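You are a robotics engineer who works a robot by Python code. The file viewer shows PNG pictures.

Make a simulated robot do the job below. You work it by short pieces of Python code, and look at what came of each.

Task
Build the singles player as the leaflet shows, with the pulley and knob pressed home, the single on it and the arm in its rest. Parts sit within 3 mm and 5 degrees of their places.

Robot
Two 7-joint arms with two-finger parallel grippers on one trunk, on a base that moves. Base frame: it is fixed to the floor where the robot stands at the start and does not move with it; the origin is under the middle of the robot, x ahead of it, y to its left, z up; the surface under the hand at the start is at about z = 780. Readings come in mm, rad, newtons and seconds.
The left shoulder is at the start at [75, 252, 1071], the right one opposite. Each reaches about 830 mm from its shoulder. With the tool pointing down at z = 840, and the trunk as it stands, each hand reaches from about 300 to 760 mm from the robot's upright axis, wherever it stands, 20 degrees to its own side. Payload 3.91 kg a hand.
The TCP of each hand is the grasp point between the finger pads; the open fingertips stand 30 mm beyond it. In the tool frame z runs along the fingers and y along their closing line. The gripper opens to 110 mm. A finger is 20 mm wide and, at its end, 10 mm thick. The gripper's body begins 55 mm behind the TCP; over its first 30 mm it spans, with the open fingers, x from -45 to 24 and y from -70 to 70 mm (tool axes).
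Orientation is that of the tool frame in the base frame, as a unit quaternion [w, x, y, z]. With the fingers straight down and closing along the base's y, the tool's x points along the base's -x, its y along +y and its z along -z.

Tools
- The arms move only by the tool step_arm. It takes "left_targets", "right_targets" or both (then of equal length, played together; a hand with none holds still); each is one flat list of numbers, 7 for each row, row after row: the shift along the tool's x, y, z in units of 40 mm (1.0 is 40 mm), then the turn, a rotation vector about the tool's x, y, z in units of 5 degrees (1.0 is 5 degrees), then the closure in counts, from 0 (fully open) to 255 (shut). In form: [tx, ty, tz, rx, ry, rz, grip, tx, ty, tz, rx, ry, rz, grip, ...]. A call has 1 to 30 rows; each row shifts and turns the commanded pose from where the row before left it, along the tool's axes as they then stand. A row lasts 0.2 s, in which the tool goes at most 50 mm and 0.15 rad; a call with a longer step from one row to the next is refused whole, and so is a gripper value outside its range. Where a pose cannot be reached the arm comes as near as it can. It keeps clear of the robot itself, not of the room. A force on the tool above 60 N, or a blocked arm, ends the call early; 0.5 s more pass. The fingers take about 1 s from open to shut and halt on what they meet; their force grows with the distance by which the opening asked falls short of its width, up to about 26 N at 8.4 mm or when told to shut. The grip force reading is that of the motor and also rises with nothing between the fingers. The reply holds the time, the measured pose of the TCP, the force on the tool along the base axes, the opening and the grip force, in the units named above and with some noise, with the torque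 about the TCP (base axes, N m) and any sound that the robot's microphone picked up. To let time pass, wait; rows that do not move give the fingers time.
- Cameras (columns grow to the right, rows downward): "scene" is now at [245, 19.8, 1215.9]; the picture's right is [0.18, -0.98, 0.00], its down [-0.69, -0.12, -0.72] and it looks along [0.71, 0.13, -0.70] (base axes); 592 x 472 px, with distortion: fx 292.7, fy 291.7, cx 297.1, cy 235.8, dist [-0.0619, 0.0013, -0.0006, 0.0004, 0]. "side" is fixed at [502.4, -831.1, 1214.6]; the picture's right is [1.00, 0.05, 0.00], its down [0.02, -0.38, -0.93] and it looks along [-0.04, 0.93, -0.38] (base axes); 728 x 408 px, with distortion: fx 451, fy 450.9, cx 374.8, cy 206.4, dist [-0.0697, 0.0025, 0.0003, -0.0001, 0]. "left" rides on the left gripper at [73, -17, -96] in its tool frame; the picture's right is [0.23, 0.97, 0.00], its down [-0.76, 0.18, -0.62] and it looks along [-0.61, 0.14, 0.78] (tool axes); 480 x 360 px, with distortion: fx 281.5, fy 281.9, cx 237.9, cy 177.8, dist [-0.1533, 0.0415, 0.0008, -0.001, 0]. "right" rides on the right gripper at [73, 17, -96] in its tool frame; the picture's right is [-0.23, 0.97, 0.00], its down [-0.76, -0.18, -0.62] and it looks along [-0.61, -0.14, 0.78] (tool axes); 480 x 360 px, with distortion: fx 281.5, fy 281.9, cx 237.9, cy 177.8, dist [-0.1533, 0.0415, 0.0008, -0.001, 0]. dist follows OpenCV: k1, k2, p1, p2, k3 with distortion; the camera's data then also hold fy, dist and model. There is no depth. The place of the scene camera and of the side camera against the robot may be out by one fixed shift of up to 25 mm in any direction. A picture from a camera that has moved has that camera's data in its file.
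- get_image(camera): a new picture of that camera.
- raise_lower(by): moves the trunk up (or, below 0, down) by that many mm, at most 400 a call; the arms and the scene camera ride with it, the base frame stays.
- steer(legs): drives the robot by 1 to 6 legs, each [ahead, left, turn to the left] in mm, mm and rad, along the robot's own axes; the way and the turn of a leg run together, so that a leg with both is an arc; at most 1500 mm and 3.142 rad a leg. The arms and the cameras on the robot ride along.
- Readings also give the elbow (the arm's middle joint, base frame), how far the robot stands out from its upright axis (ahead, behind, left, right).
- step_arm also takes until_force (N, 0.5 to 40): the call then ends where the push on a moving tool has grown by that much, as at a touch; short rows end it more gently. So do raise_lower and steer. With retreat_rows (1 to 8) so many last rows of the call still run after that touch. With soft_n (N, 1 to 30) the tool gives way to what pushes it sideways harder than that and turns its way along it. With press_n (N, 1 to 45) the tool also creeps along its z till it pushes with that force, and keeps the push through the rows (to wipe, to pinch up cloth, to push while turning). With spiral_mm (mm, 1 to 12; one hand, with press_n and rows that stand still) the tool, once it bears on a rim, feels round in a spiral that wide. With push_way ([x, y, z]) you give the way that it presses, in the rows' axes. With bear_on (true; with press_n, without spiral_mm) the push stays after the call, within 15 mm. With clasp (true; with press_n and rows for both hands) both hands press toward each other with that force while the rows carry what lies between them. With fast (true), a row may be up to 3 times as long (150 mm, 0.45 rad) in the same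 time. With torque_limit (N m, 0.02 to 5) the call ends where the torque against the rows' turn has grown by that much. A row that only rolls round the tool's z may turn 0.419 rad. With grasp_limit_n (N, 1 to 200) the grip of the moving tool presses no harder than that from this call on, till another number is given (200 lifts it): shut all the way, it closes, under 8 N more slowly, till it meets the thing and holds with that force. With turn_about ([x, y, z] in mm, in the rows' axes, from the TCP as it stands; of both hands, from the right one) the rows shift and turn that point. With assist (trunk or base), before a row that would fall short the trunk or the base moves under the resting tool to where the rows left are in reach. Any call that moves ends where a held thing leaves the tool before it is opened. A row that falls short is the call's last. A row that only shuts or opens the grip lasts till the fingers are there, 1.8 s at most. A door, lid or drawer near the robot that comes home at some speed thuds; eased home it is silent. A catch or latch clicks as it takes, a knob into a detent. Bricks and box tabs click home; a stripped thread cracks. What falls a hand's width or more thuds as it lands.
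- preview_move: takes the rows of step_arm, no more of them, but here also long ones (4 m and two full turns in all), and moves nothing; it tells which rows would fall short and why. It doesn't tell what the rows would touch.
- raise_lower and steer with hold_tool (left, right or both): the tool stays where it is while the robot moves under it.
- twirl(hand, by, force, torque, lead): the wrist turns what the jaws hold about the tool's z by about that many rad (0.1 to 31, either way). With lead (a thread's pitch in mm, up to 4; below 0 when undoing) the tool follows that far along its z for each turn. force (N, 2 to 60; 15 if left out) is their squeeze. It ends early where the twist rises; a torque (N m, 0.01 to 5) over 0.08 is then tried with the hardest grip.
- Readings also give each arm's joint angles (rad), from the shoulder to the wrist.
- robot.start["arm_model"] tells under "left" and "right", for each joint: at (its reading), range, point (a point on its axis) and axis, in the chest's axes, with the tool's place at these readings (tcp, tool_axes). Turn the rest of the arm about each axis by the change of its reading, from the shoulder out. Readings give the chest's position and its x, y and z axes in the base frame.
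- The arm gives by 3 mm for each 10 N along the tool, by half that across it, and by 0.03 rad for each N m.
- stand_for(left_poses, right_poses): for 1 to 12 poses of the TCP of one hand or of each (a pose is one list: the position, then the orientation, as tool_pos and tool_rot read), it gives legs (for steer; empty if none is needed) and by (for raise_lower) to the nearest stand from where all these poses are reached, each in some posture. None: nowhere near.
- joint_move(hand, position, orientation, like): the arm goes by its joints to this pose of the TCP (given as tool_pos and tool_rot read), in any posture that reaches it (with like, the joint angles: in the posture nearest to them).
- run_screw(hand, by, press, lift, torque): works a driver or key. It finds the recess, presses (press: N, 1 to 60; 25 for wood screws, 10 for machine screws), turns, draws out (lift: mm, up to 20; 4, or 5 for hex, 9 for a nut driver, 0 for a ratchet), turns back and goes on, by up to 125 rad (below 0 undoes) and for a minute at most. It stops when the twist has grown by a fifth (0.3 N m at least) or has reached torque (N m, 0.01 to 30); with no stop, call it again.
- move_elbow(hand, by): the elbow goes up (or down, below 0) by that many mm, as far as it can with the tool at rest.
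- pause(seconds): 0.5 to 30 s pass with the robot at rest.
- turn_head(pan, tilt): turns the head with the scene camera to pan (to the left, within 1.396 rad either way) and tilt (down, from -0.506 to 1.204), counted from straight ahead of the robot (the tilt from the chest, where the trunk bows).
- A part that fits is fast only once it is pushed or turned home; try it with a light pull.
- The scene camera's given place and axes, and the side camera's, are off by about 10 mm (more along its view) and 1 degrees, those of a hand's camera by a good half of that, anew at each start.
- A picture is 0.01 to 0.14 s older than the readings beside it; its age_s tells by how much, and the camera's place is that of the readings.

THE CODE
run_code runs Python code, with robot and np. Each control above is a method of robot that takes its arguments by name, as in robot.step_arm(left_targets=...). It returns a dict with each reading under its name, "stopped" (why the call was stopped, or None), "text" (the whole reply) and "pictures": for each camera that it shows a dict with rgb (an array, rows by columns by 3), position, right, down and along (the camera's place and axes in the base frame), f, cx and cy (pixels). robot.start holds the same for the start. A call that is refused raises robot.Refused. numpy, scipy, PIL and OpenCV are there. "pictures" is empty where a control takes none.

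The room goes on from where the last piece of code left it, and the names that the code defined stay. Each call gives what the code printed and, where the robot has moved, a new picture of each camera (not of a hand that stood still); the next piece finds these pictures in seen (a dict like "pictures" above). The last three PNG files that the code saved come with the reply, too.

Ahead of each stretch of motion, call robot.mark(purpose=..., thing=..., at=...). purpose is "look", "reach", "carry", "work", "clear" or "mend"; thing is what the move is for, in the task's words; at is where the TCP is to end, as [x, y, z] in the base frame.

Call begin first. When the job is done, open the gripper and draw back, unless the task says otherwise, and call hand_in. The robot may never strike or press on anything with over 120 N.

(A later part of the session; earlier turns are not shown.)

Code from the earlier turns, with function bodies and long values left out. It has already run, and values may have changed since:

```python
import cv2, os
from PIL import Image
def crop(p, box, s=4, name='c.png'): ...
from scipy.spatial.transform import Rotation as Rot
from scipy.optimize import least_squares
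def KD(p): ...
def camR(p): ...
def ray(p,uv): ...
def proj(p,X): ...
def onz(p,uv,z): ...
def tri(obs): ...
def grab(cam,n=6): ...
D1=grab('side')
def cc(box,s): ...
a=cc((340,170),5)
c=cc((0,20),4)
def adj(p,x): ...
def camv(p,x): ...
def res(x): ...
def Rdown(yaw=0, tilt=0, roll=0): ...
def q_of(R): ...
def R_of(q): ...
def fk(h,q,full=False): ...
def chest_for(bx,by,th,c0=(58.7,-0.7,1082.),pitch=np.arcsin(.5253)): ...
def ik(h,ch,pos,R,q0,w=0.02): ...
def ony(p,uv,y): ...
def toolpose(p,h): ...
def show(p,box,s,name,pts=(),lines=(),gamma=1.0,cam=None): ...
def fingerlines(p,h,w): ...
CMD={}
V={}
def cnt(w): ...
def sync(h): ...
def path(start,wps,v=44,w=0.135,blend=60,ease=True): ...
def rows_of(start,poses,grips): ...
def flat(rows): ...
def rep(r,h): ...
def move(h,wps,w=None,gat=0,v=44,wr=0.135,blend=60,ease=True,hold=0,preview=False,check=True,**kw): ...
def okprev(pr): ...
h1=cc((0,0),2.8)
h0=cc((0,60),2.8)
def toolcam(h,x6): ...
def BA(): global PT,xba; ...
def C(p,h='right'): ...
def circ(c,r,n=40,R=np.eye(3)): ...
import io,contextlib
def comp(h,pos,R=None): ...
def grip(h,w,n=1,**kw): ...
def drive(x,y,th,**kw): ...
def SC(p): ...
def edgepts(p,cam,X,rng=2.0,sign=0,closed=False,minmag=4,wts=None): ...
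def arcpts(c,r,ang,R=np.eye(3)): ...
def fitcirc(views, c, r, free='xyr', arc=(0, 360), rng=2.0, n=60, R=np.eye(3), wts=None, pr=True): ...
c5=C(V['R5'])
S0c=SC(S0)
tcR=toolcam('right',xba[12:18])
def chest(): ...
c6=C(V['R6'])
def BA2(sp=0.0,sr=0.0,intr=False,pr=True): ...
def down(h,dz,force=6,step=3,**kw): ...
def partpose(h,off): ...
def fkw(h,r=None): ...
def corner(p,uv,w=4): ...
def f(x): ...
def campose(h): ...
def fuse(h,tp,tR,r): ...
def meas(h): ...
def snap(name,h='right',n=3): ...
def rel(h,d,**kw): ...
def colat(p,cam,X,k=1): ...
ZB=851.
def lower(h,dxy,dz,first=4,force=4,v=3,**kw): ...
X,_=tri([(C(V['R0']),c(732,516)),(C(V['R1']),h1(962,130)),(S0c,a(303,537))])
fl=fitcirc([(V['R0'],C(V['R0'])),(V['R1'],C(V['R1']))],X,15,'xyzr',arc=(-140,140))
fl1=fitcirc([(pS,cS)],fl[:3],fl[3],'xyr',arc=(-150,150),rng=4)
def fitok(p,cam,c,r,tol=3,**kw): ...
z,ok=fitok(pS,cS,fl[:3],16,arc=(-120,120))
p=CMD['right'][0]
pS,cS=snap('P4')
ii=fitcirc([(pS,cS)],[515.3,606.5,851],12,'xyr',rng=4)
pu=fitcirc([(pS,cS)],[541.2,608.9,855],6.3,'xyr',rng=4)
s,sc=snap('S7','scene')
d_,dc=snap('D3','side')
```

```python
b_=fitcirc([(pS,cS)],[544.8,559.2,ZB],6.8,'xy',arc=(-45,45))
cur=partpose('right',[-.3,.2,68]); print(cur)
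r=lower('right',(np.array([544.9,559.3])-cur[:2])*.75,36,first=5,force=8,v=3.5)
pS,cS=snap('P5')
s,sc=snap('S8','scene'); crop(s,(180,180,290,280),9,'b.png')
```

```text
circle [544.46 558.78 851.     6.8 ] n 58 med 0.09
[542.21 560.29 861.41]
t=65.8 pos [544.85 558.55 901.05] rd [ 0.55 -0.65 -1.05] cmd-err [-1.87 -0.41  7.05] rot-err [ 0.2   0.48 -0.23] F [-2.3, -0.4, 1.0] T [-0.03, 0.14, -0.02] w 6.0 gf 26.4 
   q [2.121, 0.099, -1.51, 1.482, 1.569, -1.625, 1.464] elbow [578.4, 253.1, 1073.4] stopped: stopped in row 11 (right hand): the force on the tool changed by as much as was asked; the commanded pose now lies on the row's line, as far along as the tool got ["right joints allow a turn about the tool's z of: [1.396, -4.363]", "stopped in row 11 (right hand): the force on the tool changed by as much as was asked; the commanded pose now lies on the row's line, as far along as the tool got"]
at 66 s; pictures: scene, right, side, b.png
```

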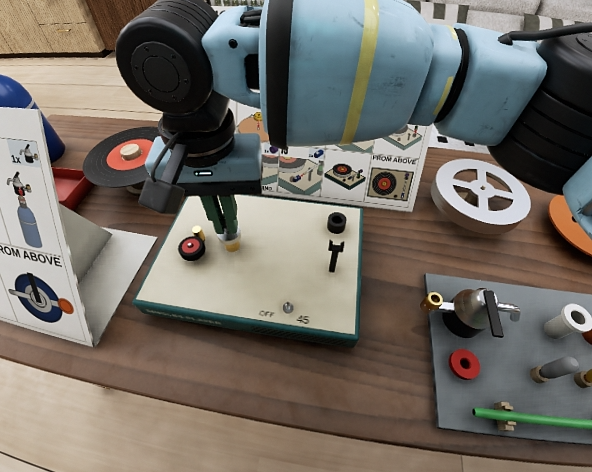

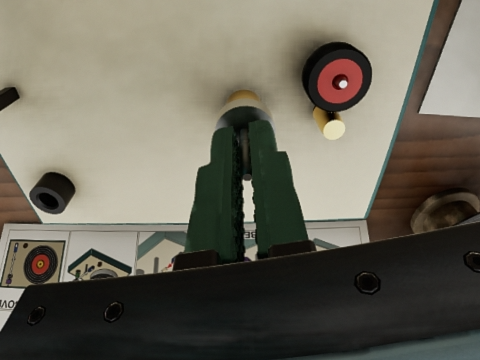

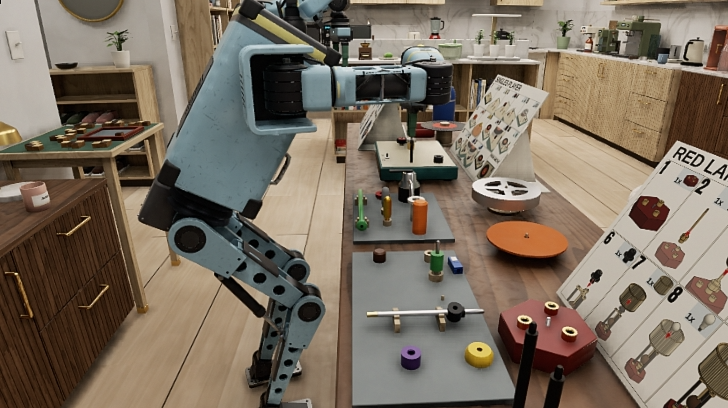

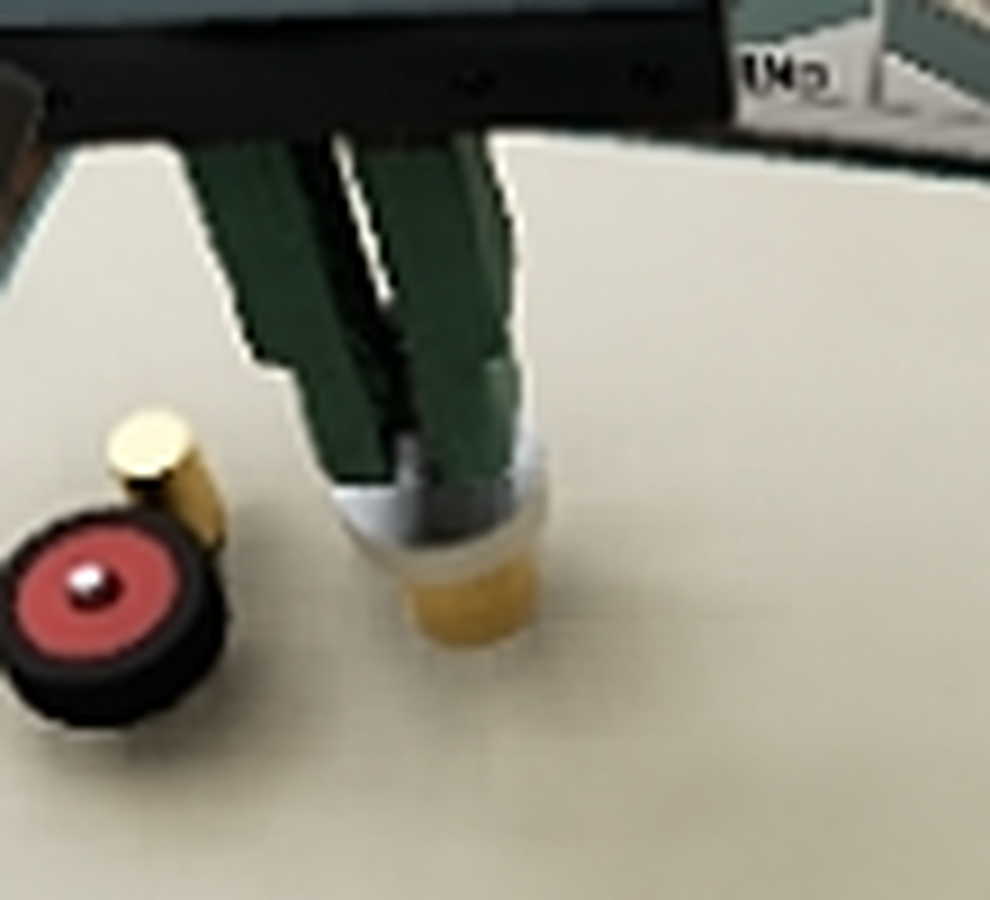

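```python
robot.mark(purpose='clear',thing='spindle',at=[545,559,965])
r=grip('right',50)
pS,cS=snap('P6')
f2=fitcirc([(pS,cS)],[544.6,559.2,863.5],16.0,'xyz',arc=(-150,150),rng=4)
ii=fitcirc([(pS,cS)],[515.3,606.5,851],12.02,'xyz',rng=4)
show(pS,(170,40,400,200),5,'a.png',cam=cS,lines=[circ(f2[:3],16),circ([544.5,559.2,831],11)],gamma=.9)
s5=SC(V['S5'])
vs=[(V['R0'],C(V['R0']),(-175,30)),(V['R5'],C(V['R5']),(-100,100))]
X,_=tri([(C(V['R0']),h0(1028,435)),(c5,h1(167,728))]); print(X,_)
pl=fitcirc([(V['R0'],C(V['R0'])),(V['R5'],c5),(V['R6'],c6)],X-[0,0,2],82,'xyzr',rng=4,n=120)
print(fitcirc([(V['S5'],s5)],pl[:3],pl[3],'xyr',rng=5,n=120))
def ortho(p,cam,c,half,res=5):
    g=np.arange(-half,half,1/res); Yw,Xw=np.meshgrid(-g,-g)
    uv=proj(cam,np.c_[Xw.ravel()+c[0],Yw.ravel()+c[1],np.full(Xw.size,c[2])]).reshape(len(g),len(g),2).astype(np.float32)
    return cv2.remap(p['rgb'],uv[...,0],uv[...,1],cv2.INTER_CUBIC)
Image.fromarray(np.hstack([ortho(V['R0'],C(V['R0']),pl,90,4),ortho(V['R5'],c5,pl,90,4)])).save('b.png')
crop(V['S5'],(420,145,540,250),9,'c.png')
```

```text
t=66.7 pos [546.27 558.56 900.28] rd [ 0.43  0.04 -0.78] cmd-err [ 1.42  0.01 -0.77] rot-err [-0.15 -0.71 -0.07] F [-0.7, 0.3, 0.0] T [0.0, 0.01, -0.02] w 49.7 gf 0.0 
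   q [2.122, 0.099, -1.515, 1.485, 1.56, -1.627, 1.47] elbow [579.7, 250.0, 1075.1] stopped: None ["right joints allow a turn about the tool's z of: [1.396, -4.363]"]
circle [544.16 559.12 862.03  16.  ] n 60 med 0.19
circle [515.46 606.21 851.44  12.02] n 60 med 0.1
[764.89 187.67 838.38] [array([-0.1, -0.4]), array([0. , 0.5])]
circle [764.62 187.82 836.36  80.06] n 243 med 0.37
circle [765.77 186.08 836.36  80.67] n 120 med 0.2
[765.77 186.08 836.36  80.67]
at 67 s; pictures: scene, right, side, a.png, b.png, c.png
```

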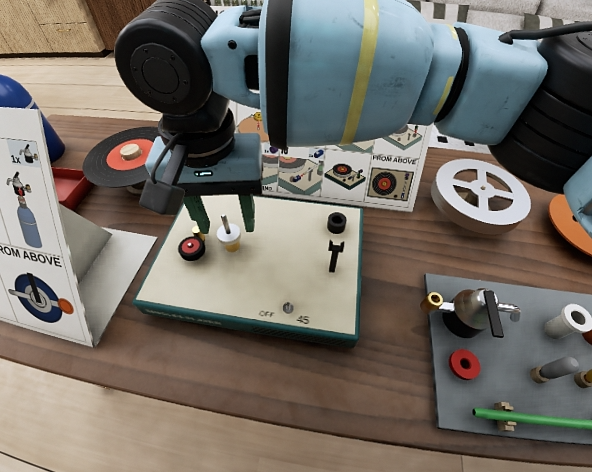

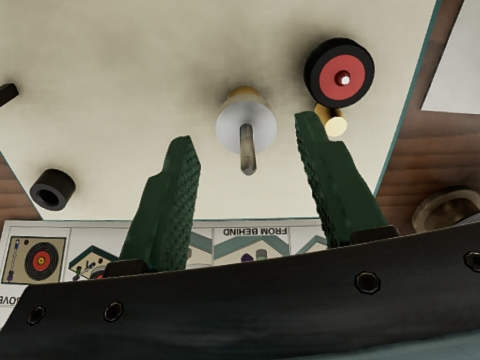

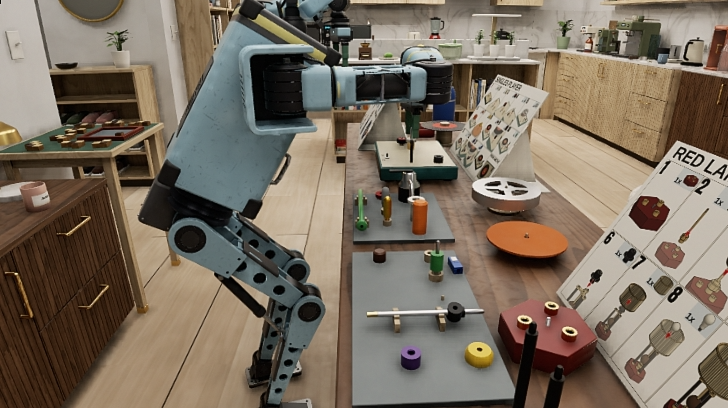

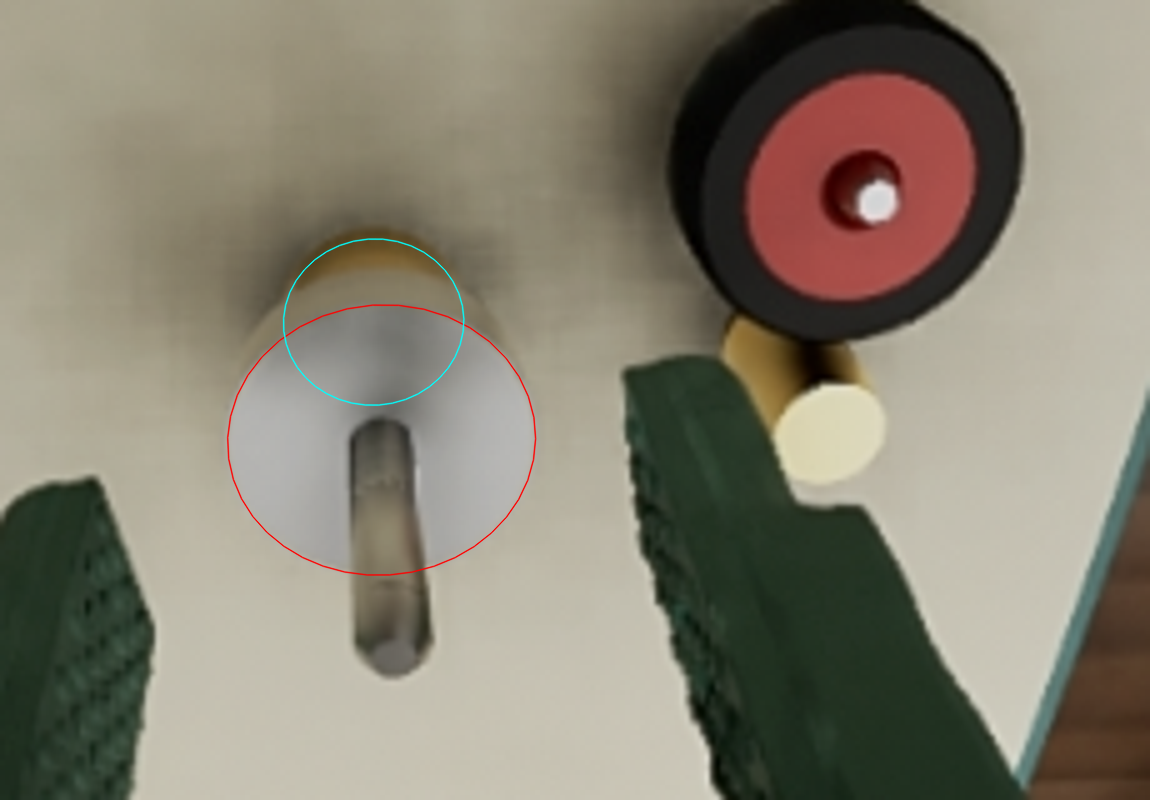

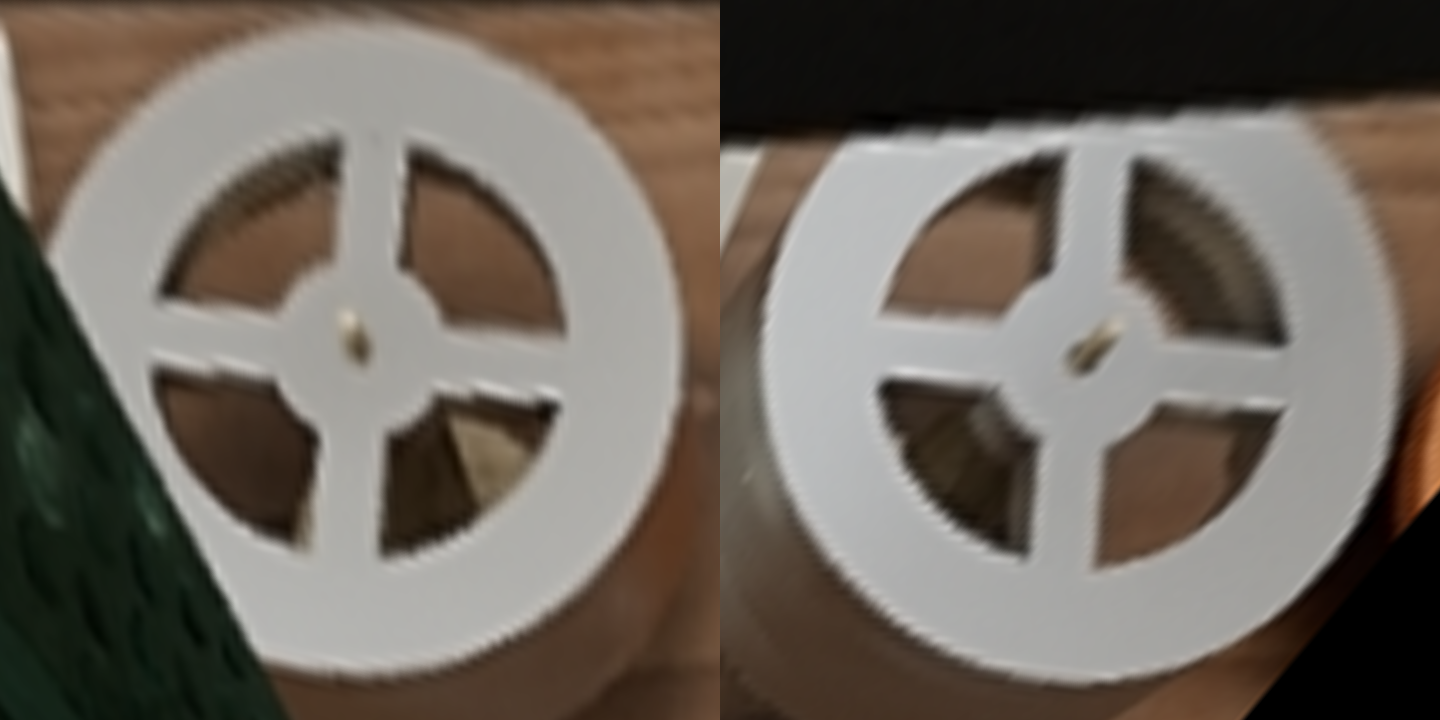

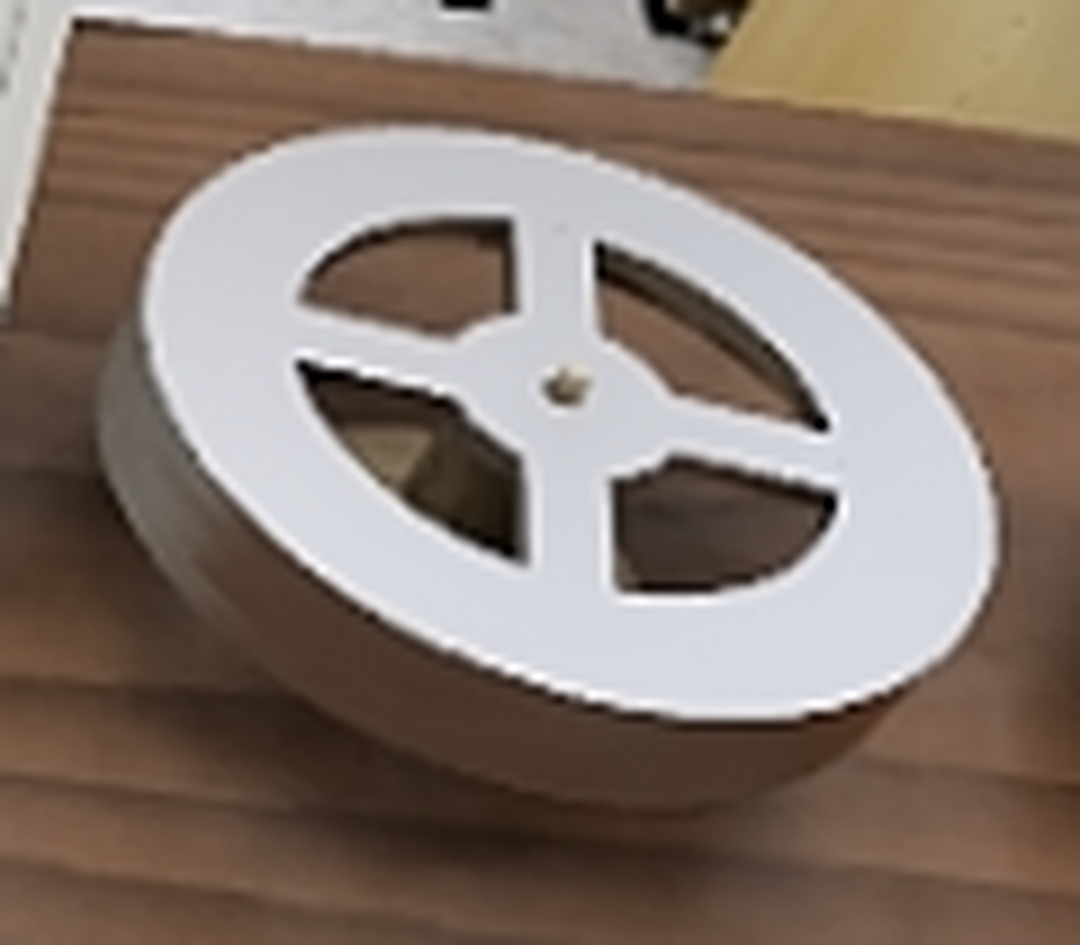

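```python
robot.mark(purpose='reach',thing='platter',at=[765,187.5,855])
p=CMD['right'][0]
r=move('right',[(p+[0,0,65],None),([650,360,965],Rdown(-15)),([762,190,940],Rdown(-49)),([765,187.5,895],None)],w=64,gat=2,blend=[30,80,35])
pP,cP=snap('T1')
pl1=fitcirc([(pP,cP)],pl[:3],53,'xyr',rng=5,n=120)
Image.fromarray(ortho(pP,cP,pl1,90,5)).save('a.png')
show(pP,(60,0,420,270),3.5,'b.png',gamma=.7)
s,sc=snap('S9','scene'); crop(s,(160,190,280,280),9,'c.png')
```

```text
t=69.8 pos [766.77 184.95 897.71] rd [-0.57  0.85  0.29] cmd-err [ 1.77 -2.55  2.71] rot-err [-0.46 -0.58  0.12] F [-1.0, 0.1, -0.4] T [0.01, 0.0, 0.02] w 63.4 gf 0.1 
   q [2.087, 1.005, -1.48, 1.548, 1.538, -1.634, 1.785] elbow [558.3, -40.2, 1066.6] stopped: None ["right joints allow a turn about the tool's z of: [1.222, -4.712]"]
circle [763.6  186.16 836.36  52.05] n 99 med 0.1
at 70 s; pictures: scene, right, side, a.png, b.png, c.png
```

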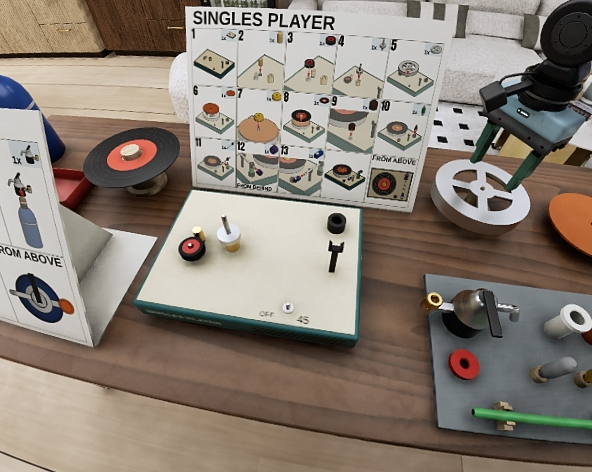

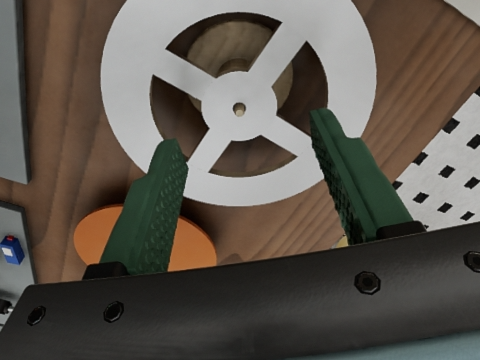

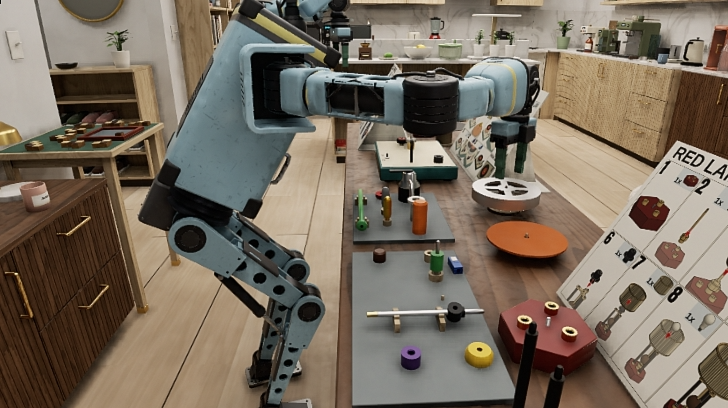

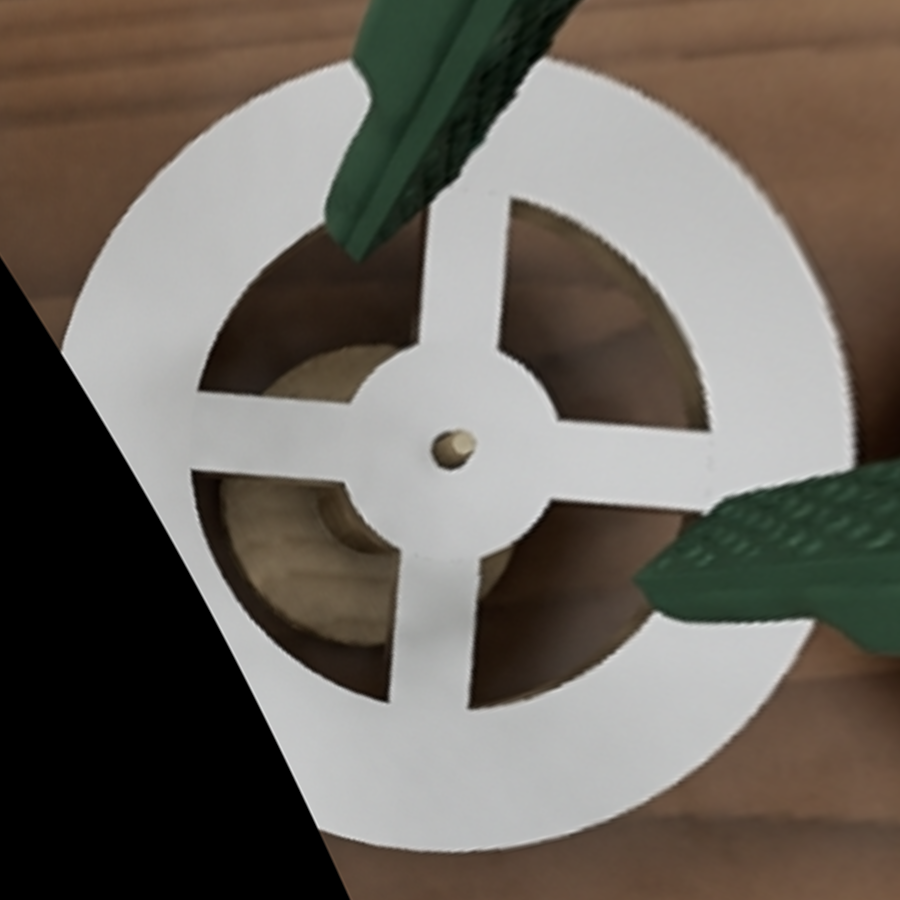

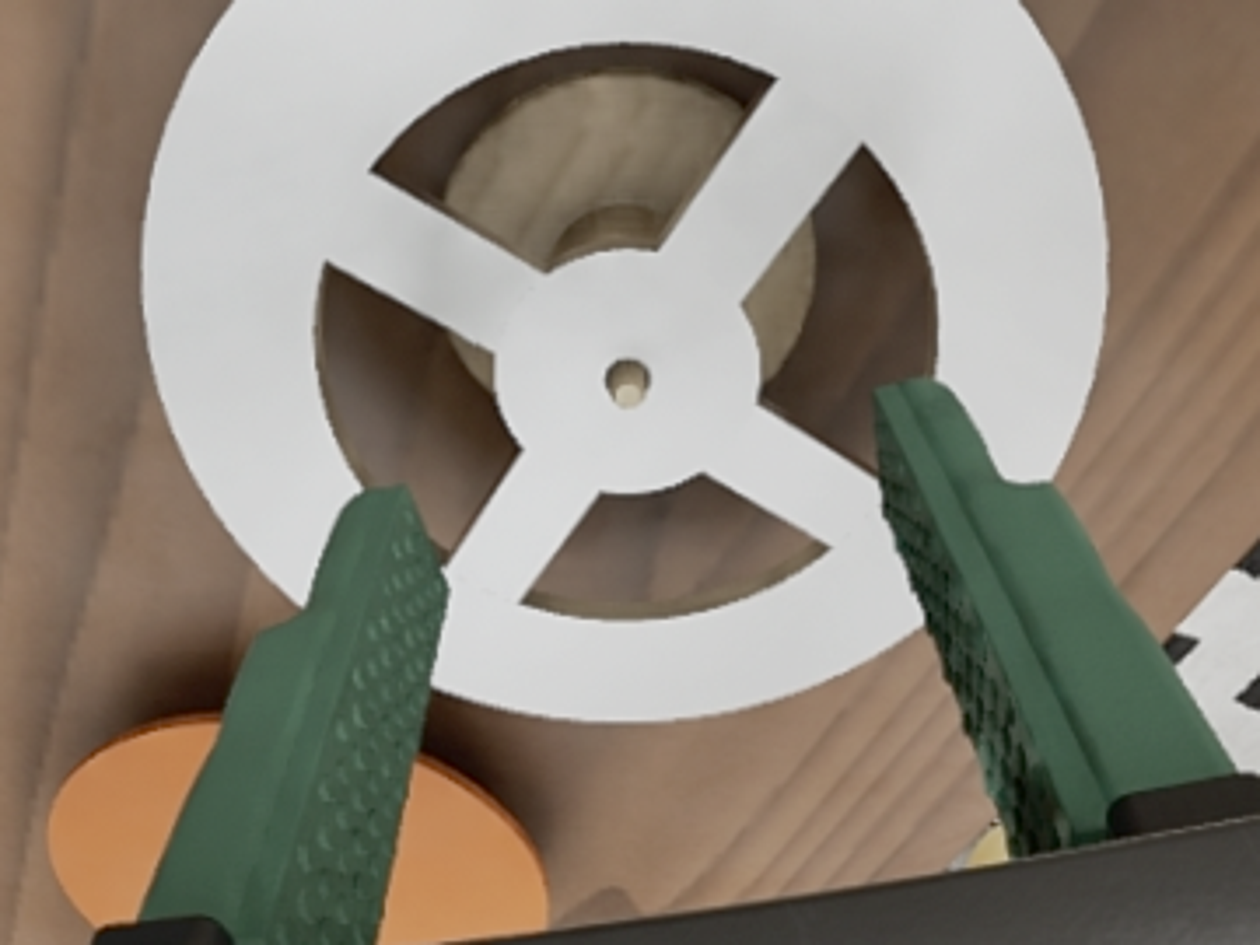

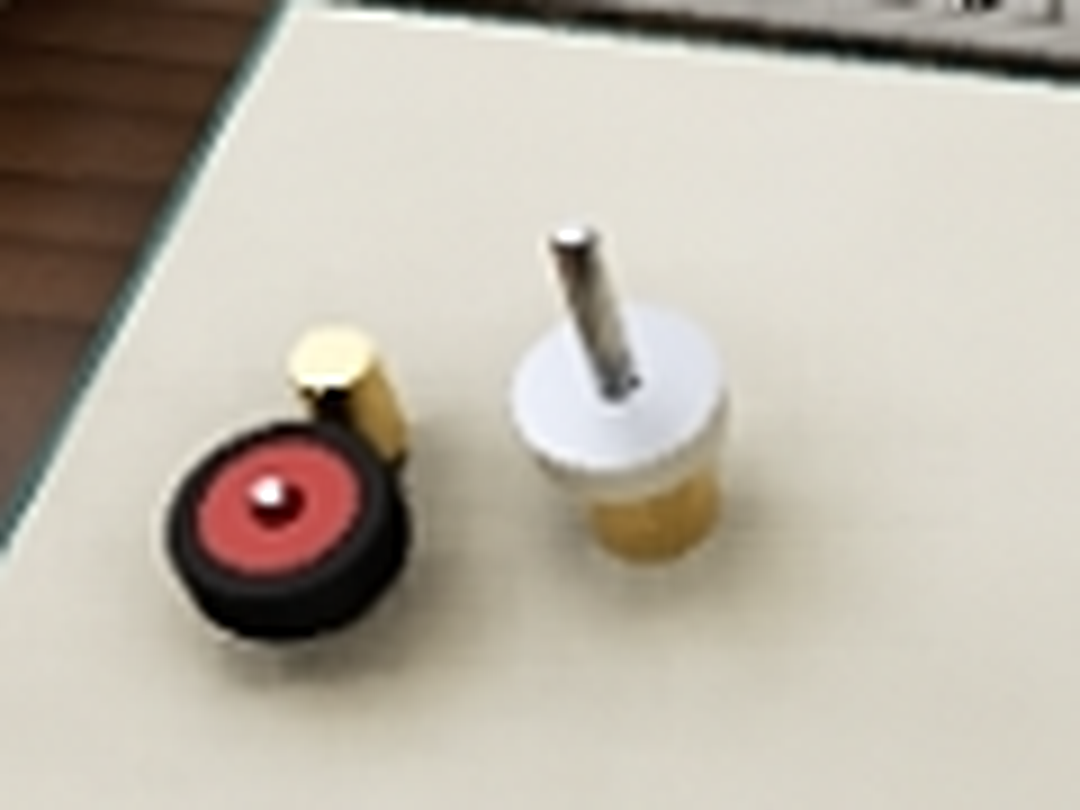

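```python
po=fitcirc([(pP,cP)],pl1[:3],80.5,'xyr',rng=4,n=120)
Rg=Rdown(-49.7)
r=move('right',[comp('right',[763.7,186.2,878],Rg),comp('right',[763.7,186.2,855],Rg)],v=14,blend=0)
pP,cP=snap('T2'); z,ok=fitok(pP,cP,pl1[:3],52.05)
print(fitcirc([(pP,cP),(V['T1'],C(V['T1']))],pl1[:3],52.05,'xyzr',n=120))
if ok:
    r=grip('right',0); pP,cP=snap('T3')
show(pP,(0,0,480,300),2.8,'a.png',gamma=.8)
```

```text
circle [763.84 185.95 836.36  80.46] n 79 med 0.1
t=71.2 pos [765.16 188.34 854.5 ] rd [ 0.14  1.06 -0.2 ] cmd-err [ 3.24 -0.41  2.21] rot-err [-0.55 -0.69  0.35] F [-0.7, 0.3, -0.1] T [0.04, -0.03, 0.0] w 63.4 gf 0.0 
   q [2.005, 1.004, -1.489, 1.548, 1.506, -1.553, 1.798] elbow [556.3, -40.3, 1051.1] stopped: None ["right joints allow a turn about the tool's z of: [1.222, -4.712]"]
circle [764.44 186.98 836.36  52.05] n 49 med 0.21
circle [763.47 186.48 837.07  51.82] n 163 med 0.2
[763.47 186.48 837.07  51.82]
t=72.3 pos [764.53 187.47 854.78] rd [-0.63  0.33 -0.58] cmd-err [ 2.61 -1.28  2.49] rot-err [-0.51 -0.65 -0.02] F [0.3, -0.4, 0.4] T [0.02, -0.01, 0.05] w 43.1 gf 25.7 
   q [2.005, 1.004, -1.487, 1.55, 1.506, -1.555, 1.805] elbow [556.3, -40.3, 1051.1] stopped: None ["right joints allow a turn about the tool's z of: [1.222, -4.712]"]
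at 72 s; pictures: scene, right, side, a.png
```

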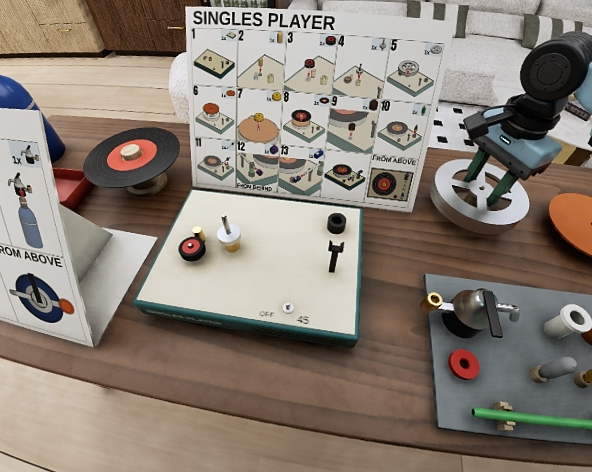

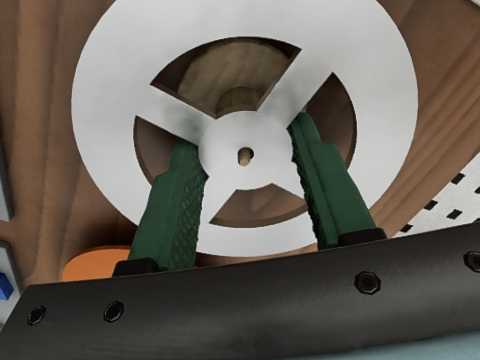

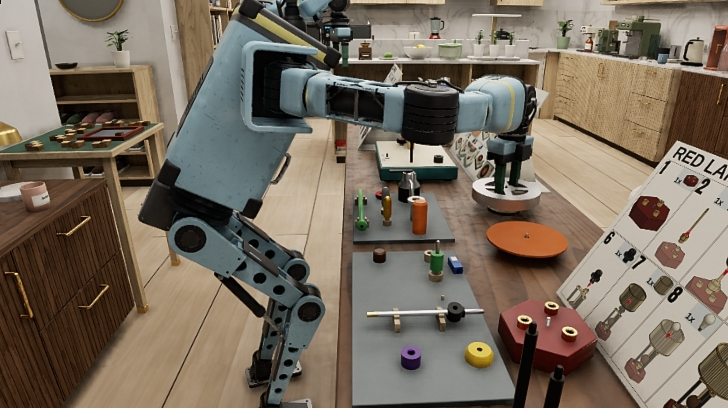

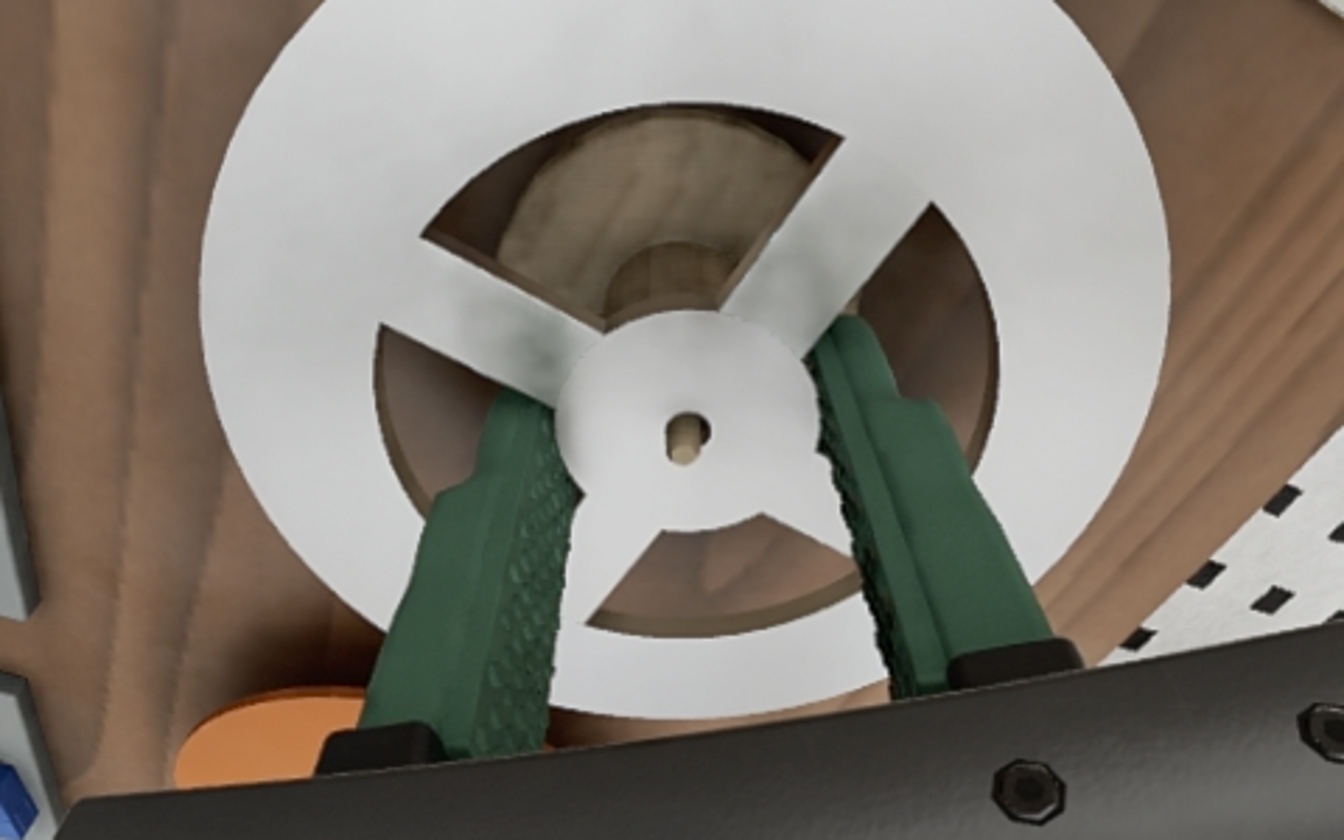

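```python
print('prongs',tri([(c5,h1(322,342)),(c6,h1(120,398))]),tri([(c5,h1(381,328)),(c6,h1(172,391))]))
print('tip',onz(C(V['P6']),cc((170,40),5)(394,660),897.5))
def fitdisc(p,cam,c,rings,R0=np.eye(3),rng=3,n=120,free_r=False):
    # rings: list of (radius, dz); fits centre and tilt
    x=np.r_[c,0,0].astype(float); ang=np.linspace(0,2*np.pi,n)
    RR=lambda x: R0@Rot.from_rotvec([x[3],x[4],0]).as_matrix()
    for it in range(5):
        E=[edgepts(p,cam,arcpts(x[:3]+RR(x)[:,2]*dz,r_,ang,RR(x)),rng if it<3 else 1.3) for r_,dz in rings]
        f=lambda y: np.concatenate([((proj(cam,arcpts(y[:3]+RR(y)[:,2]*dz,r_,ang,RR(y)))-e_)*nr).sum(1)[ok] for (r_,dz),(e_,nr,ok) in zip(rings,E)])
        s=least_squares(f,x,loss='cauchy',f_scale=.3,x_scale=[1,1,1,.01,.01]); x=s.x
    print('disc',x[:3],'tilt',np.degrees(x[3:]),'n',len(s.fun),'med',np.round(np.median(np.abs(s.fun)),2)); return x[:3],RR(x)
fitdisc(pP,tcR,[0,0,18],[(51.9,0),(80.3,0)])
robot.mark(purpose='carry',thing='platter',at=[544.5,559.2,890])
p=CMD['right'][0]; dR=Rdown(-49.7).inv()*CMD['right'][1]; print(np.degrees(dR.as_rotvec()))
r=move('right',[(p+[0,0,95],None),([650,240,978],Rdown(-35)*dR),([570,480,982],Rdown(0)*dR),([544,559,972],Rdown(10)*dR)],blend=[45,80,60],v=38)
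pP,cP=snap('T4')
pc_,pR_=fitdisc(pP,tcR,[0,0,18],[(51.9,0),(80.3,0)])
print('normal',pP['tool'][1].apply(pR_[:,2])*57.3)
show(pP,(170,30,320,190),6,'a.png',cam=cP,lines=[circ([544.3,559.2,862],16)],pts=[[544.3,559.2,897.5]],gamma=.9)
```

```text
prongs (array([545.42, 400.12, 885.5 ]), [array([-0.3, -0.3]), array([0.3, 0.3])]) (array([544.5 , 416.77, 884.78]), [array([-0.6, -0.6]), array([0.5, 0.6])])
tip [544.33 559.04 897.5 ]
disc [ 0.4   0.   18.43] tilt [-0.06 -0.33] n 176 med 0.1
[0.13 0.72 0.12]
t=76.0 pos [543.95 560.1  971.65] rd [-0.05  0.5   0.65] cmd-err [-0.05  1.1  -0.35] rot-err [-0.37 -0.48  0.04] F [0.1, -1.0, -3.9] T [-0.01, 0.01, 0.01] w 43.1 gf 26.2 
   q [2.218, 0.072, -1.44, 1.428, 1.656, -1.731, 1.588] elbow [573.8, 257.8, 1114.6] stopped: None ["right joints allow a turn about the tool's z of: [1.396, -4.538]"]
disc [ 0.4   0.02 18.45] tilt [-0.1  -0.44] n 167 med 0.2
normal [  0.2   -0.45 -57.3 ]
at 76 s; pictures: scene, right, side, a.png
```

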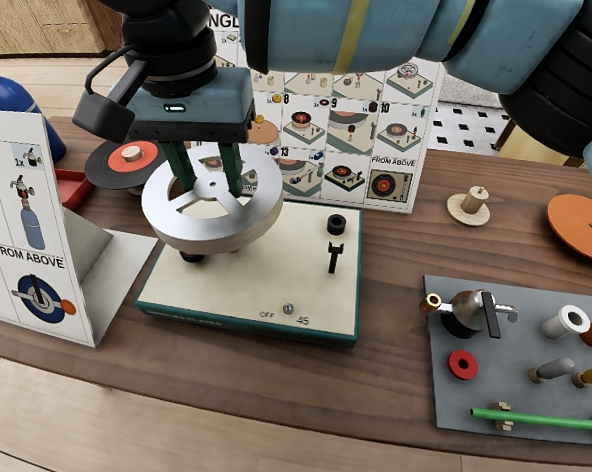

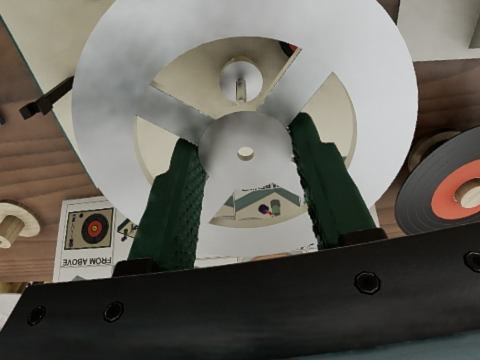

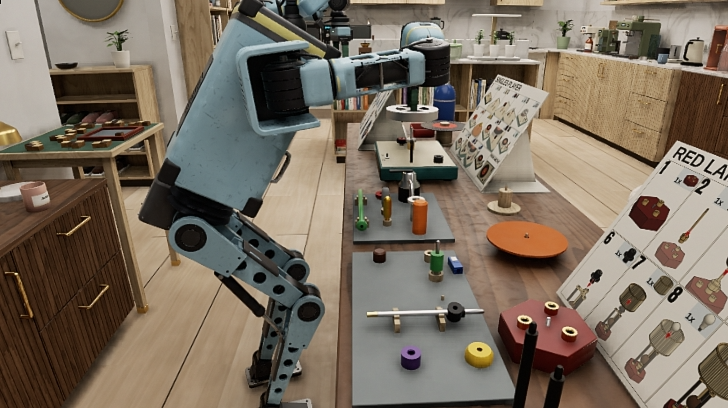

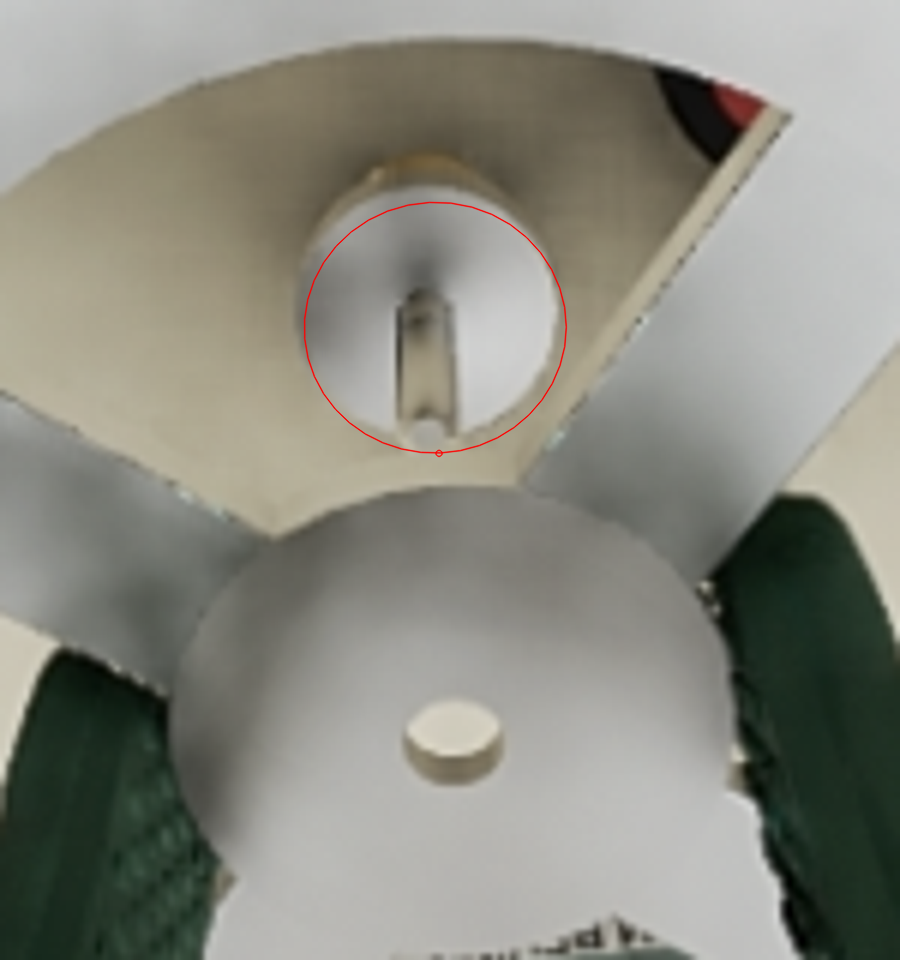

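```python
d_,dc=snap('D4','side',6)
def shift(a_,b_,box):
    A=cv2.cvtColor(a_['rgb'][box[1]:box[3],box[0]:box[2]],cv2.COLOR_RGB2GRAY).astype(np.float32); B=cv2.cvtColor(b_['rgb'][box[1]:box[3],box[0]:box[2]],cv2.COLOR_RGB2GRAY).astype(np.float32)
    cc_,W=cv2.findTransformECC(A,B,np.eye(2,3,dtype=np.float32),cv2.MOTION_TRANSLATION,(3,100,1e-6),None,1); return np.round(W[:,2],2),round(cc_,3)
print('player',shift(D1,d_,(425,150,462,184)),shift(D1,d_,(372,150,398,184)))
pP,cP=snap('T5'); print(pP['raw'][0],pP['rd']['right_tool_pos'],fkw('right'),V['T4']['raw'][0])
for R_ in (Rot.from_matrix(pP['raw'][1]),R_of(pP['rd']['right_tool_rot']),Rot.from_matrix(chest()[1]@fk('right',pP['rd']['right_joint angles'])[1])): print(np.degrees((R_*Rdown(10).inv()).as_rotvec()))
f2=fitcirc([(pP,cP)],[542.5,557.5,862],16.0,'xyr',arc=(-150,150),rng=4)
print(onz(cP,cc((170,30),6)(427,433),897.5), partpose('right',pc_))
lf,_=tri([(c5,h1(341,590)),(c6,h1(181,588))]); print(lf,_)
show(pP,(0,60,160,260),5,'a.png',cam=cP,pts=[lf,[545.42,400.12,885.5],[763.6,186.3,842]])
```

```text
player (array([-0.07, -0.07], dtype=float32), 0.995) (array([ 0.15, -0.06], dtype=float32), 0.991)
[543.28 561.11 971.43] [543.9, 560.6, 972.3] [544.67 558.59 971.22] [543.28 561.11 971.43]
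[-0.55  0.26  0.02]
[-0.71  0.17 -0.13]
[-0.63  0.22 -0.13]
circle [542.28 558.19 862.    15.84] n 58 med 0.11
[542.   558.09 897.5 ] [543.48 559.84 953.2 ]
[736.93 283.54 773.32] [array([-0.3, -0.4]), array([0.2, 0.4])]
at 76 s; pictures: a.png
```

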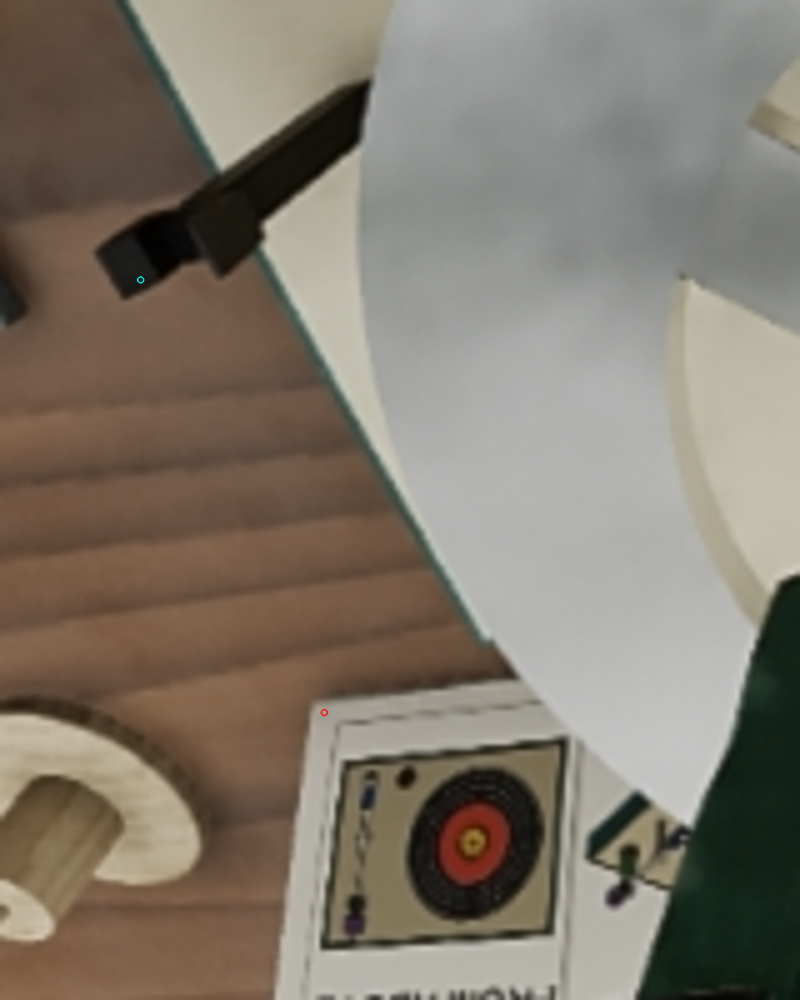

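```python
p,Rc=CMD['right']
r=move('right',[(p+[-.5,-1.2,-45],Rot.from_rotvec(np.radians([.5,0,0]))*Rc)],v=14)
pP,cP=snap('T6')
f2=fitcirc([(pP,cP)],[543.5,558.7,862],16.0,'xy',arc=(-85,85),rng=3)
print(partpose('right',pc_+[0,0,4.5]))
show(pP,(170,30,320,190),6,'a.png',cam=cP,lines=[circ(f2[:3],16),circ(f2[:3],3.3)],gamma=.9)
```

```text
t=77.4 pos [547.38 557.97 925.42] rd [-0.48 -0.67 -0.62] cmd-err [ 3.88  0.17 -1.58] rot-err [-0.38 -0.3  -0.05] F [-1.4, 0.6, -2.7] T [0.0, -0.01, 0.01] w 43.1 gf 25.9 
   q [2.142, 0.094, -1.477, 1.468, 1.59, -1.67, 1.597] elbow [578.8, 253.4, 1085.2] stopped: None ["right joints allow a turn about the tool's z of: [1.396, -4.538]"]
circle [541.99 559.67 862.    16.  ] n 54 med 0.25
[546.83 557.86 902.47]
at 77 s; pictures: scene, right, side, a.png
```

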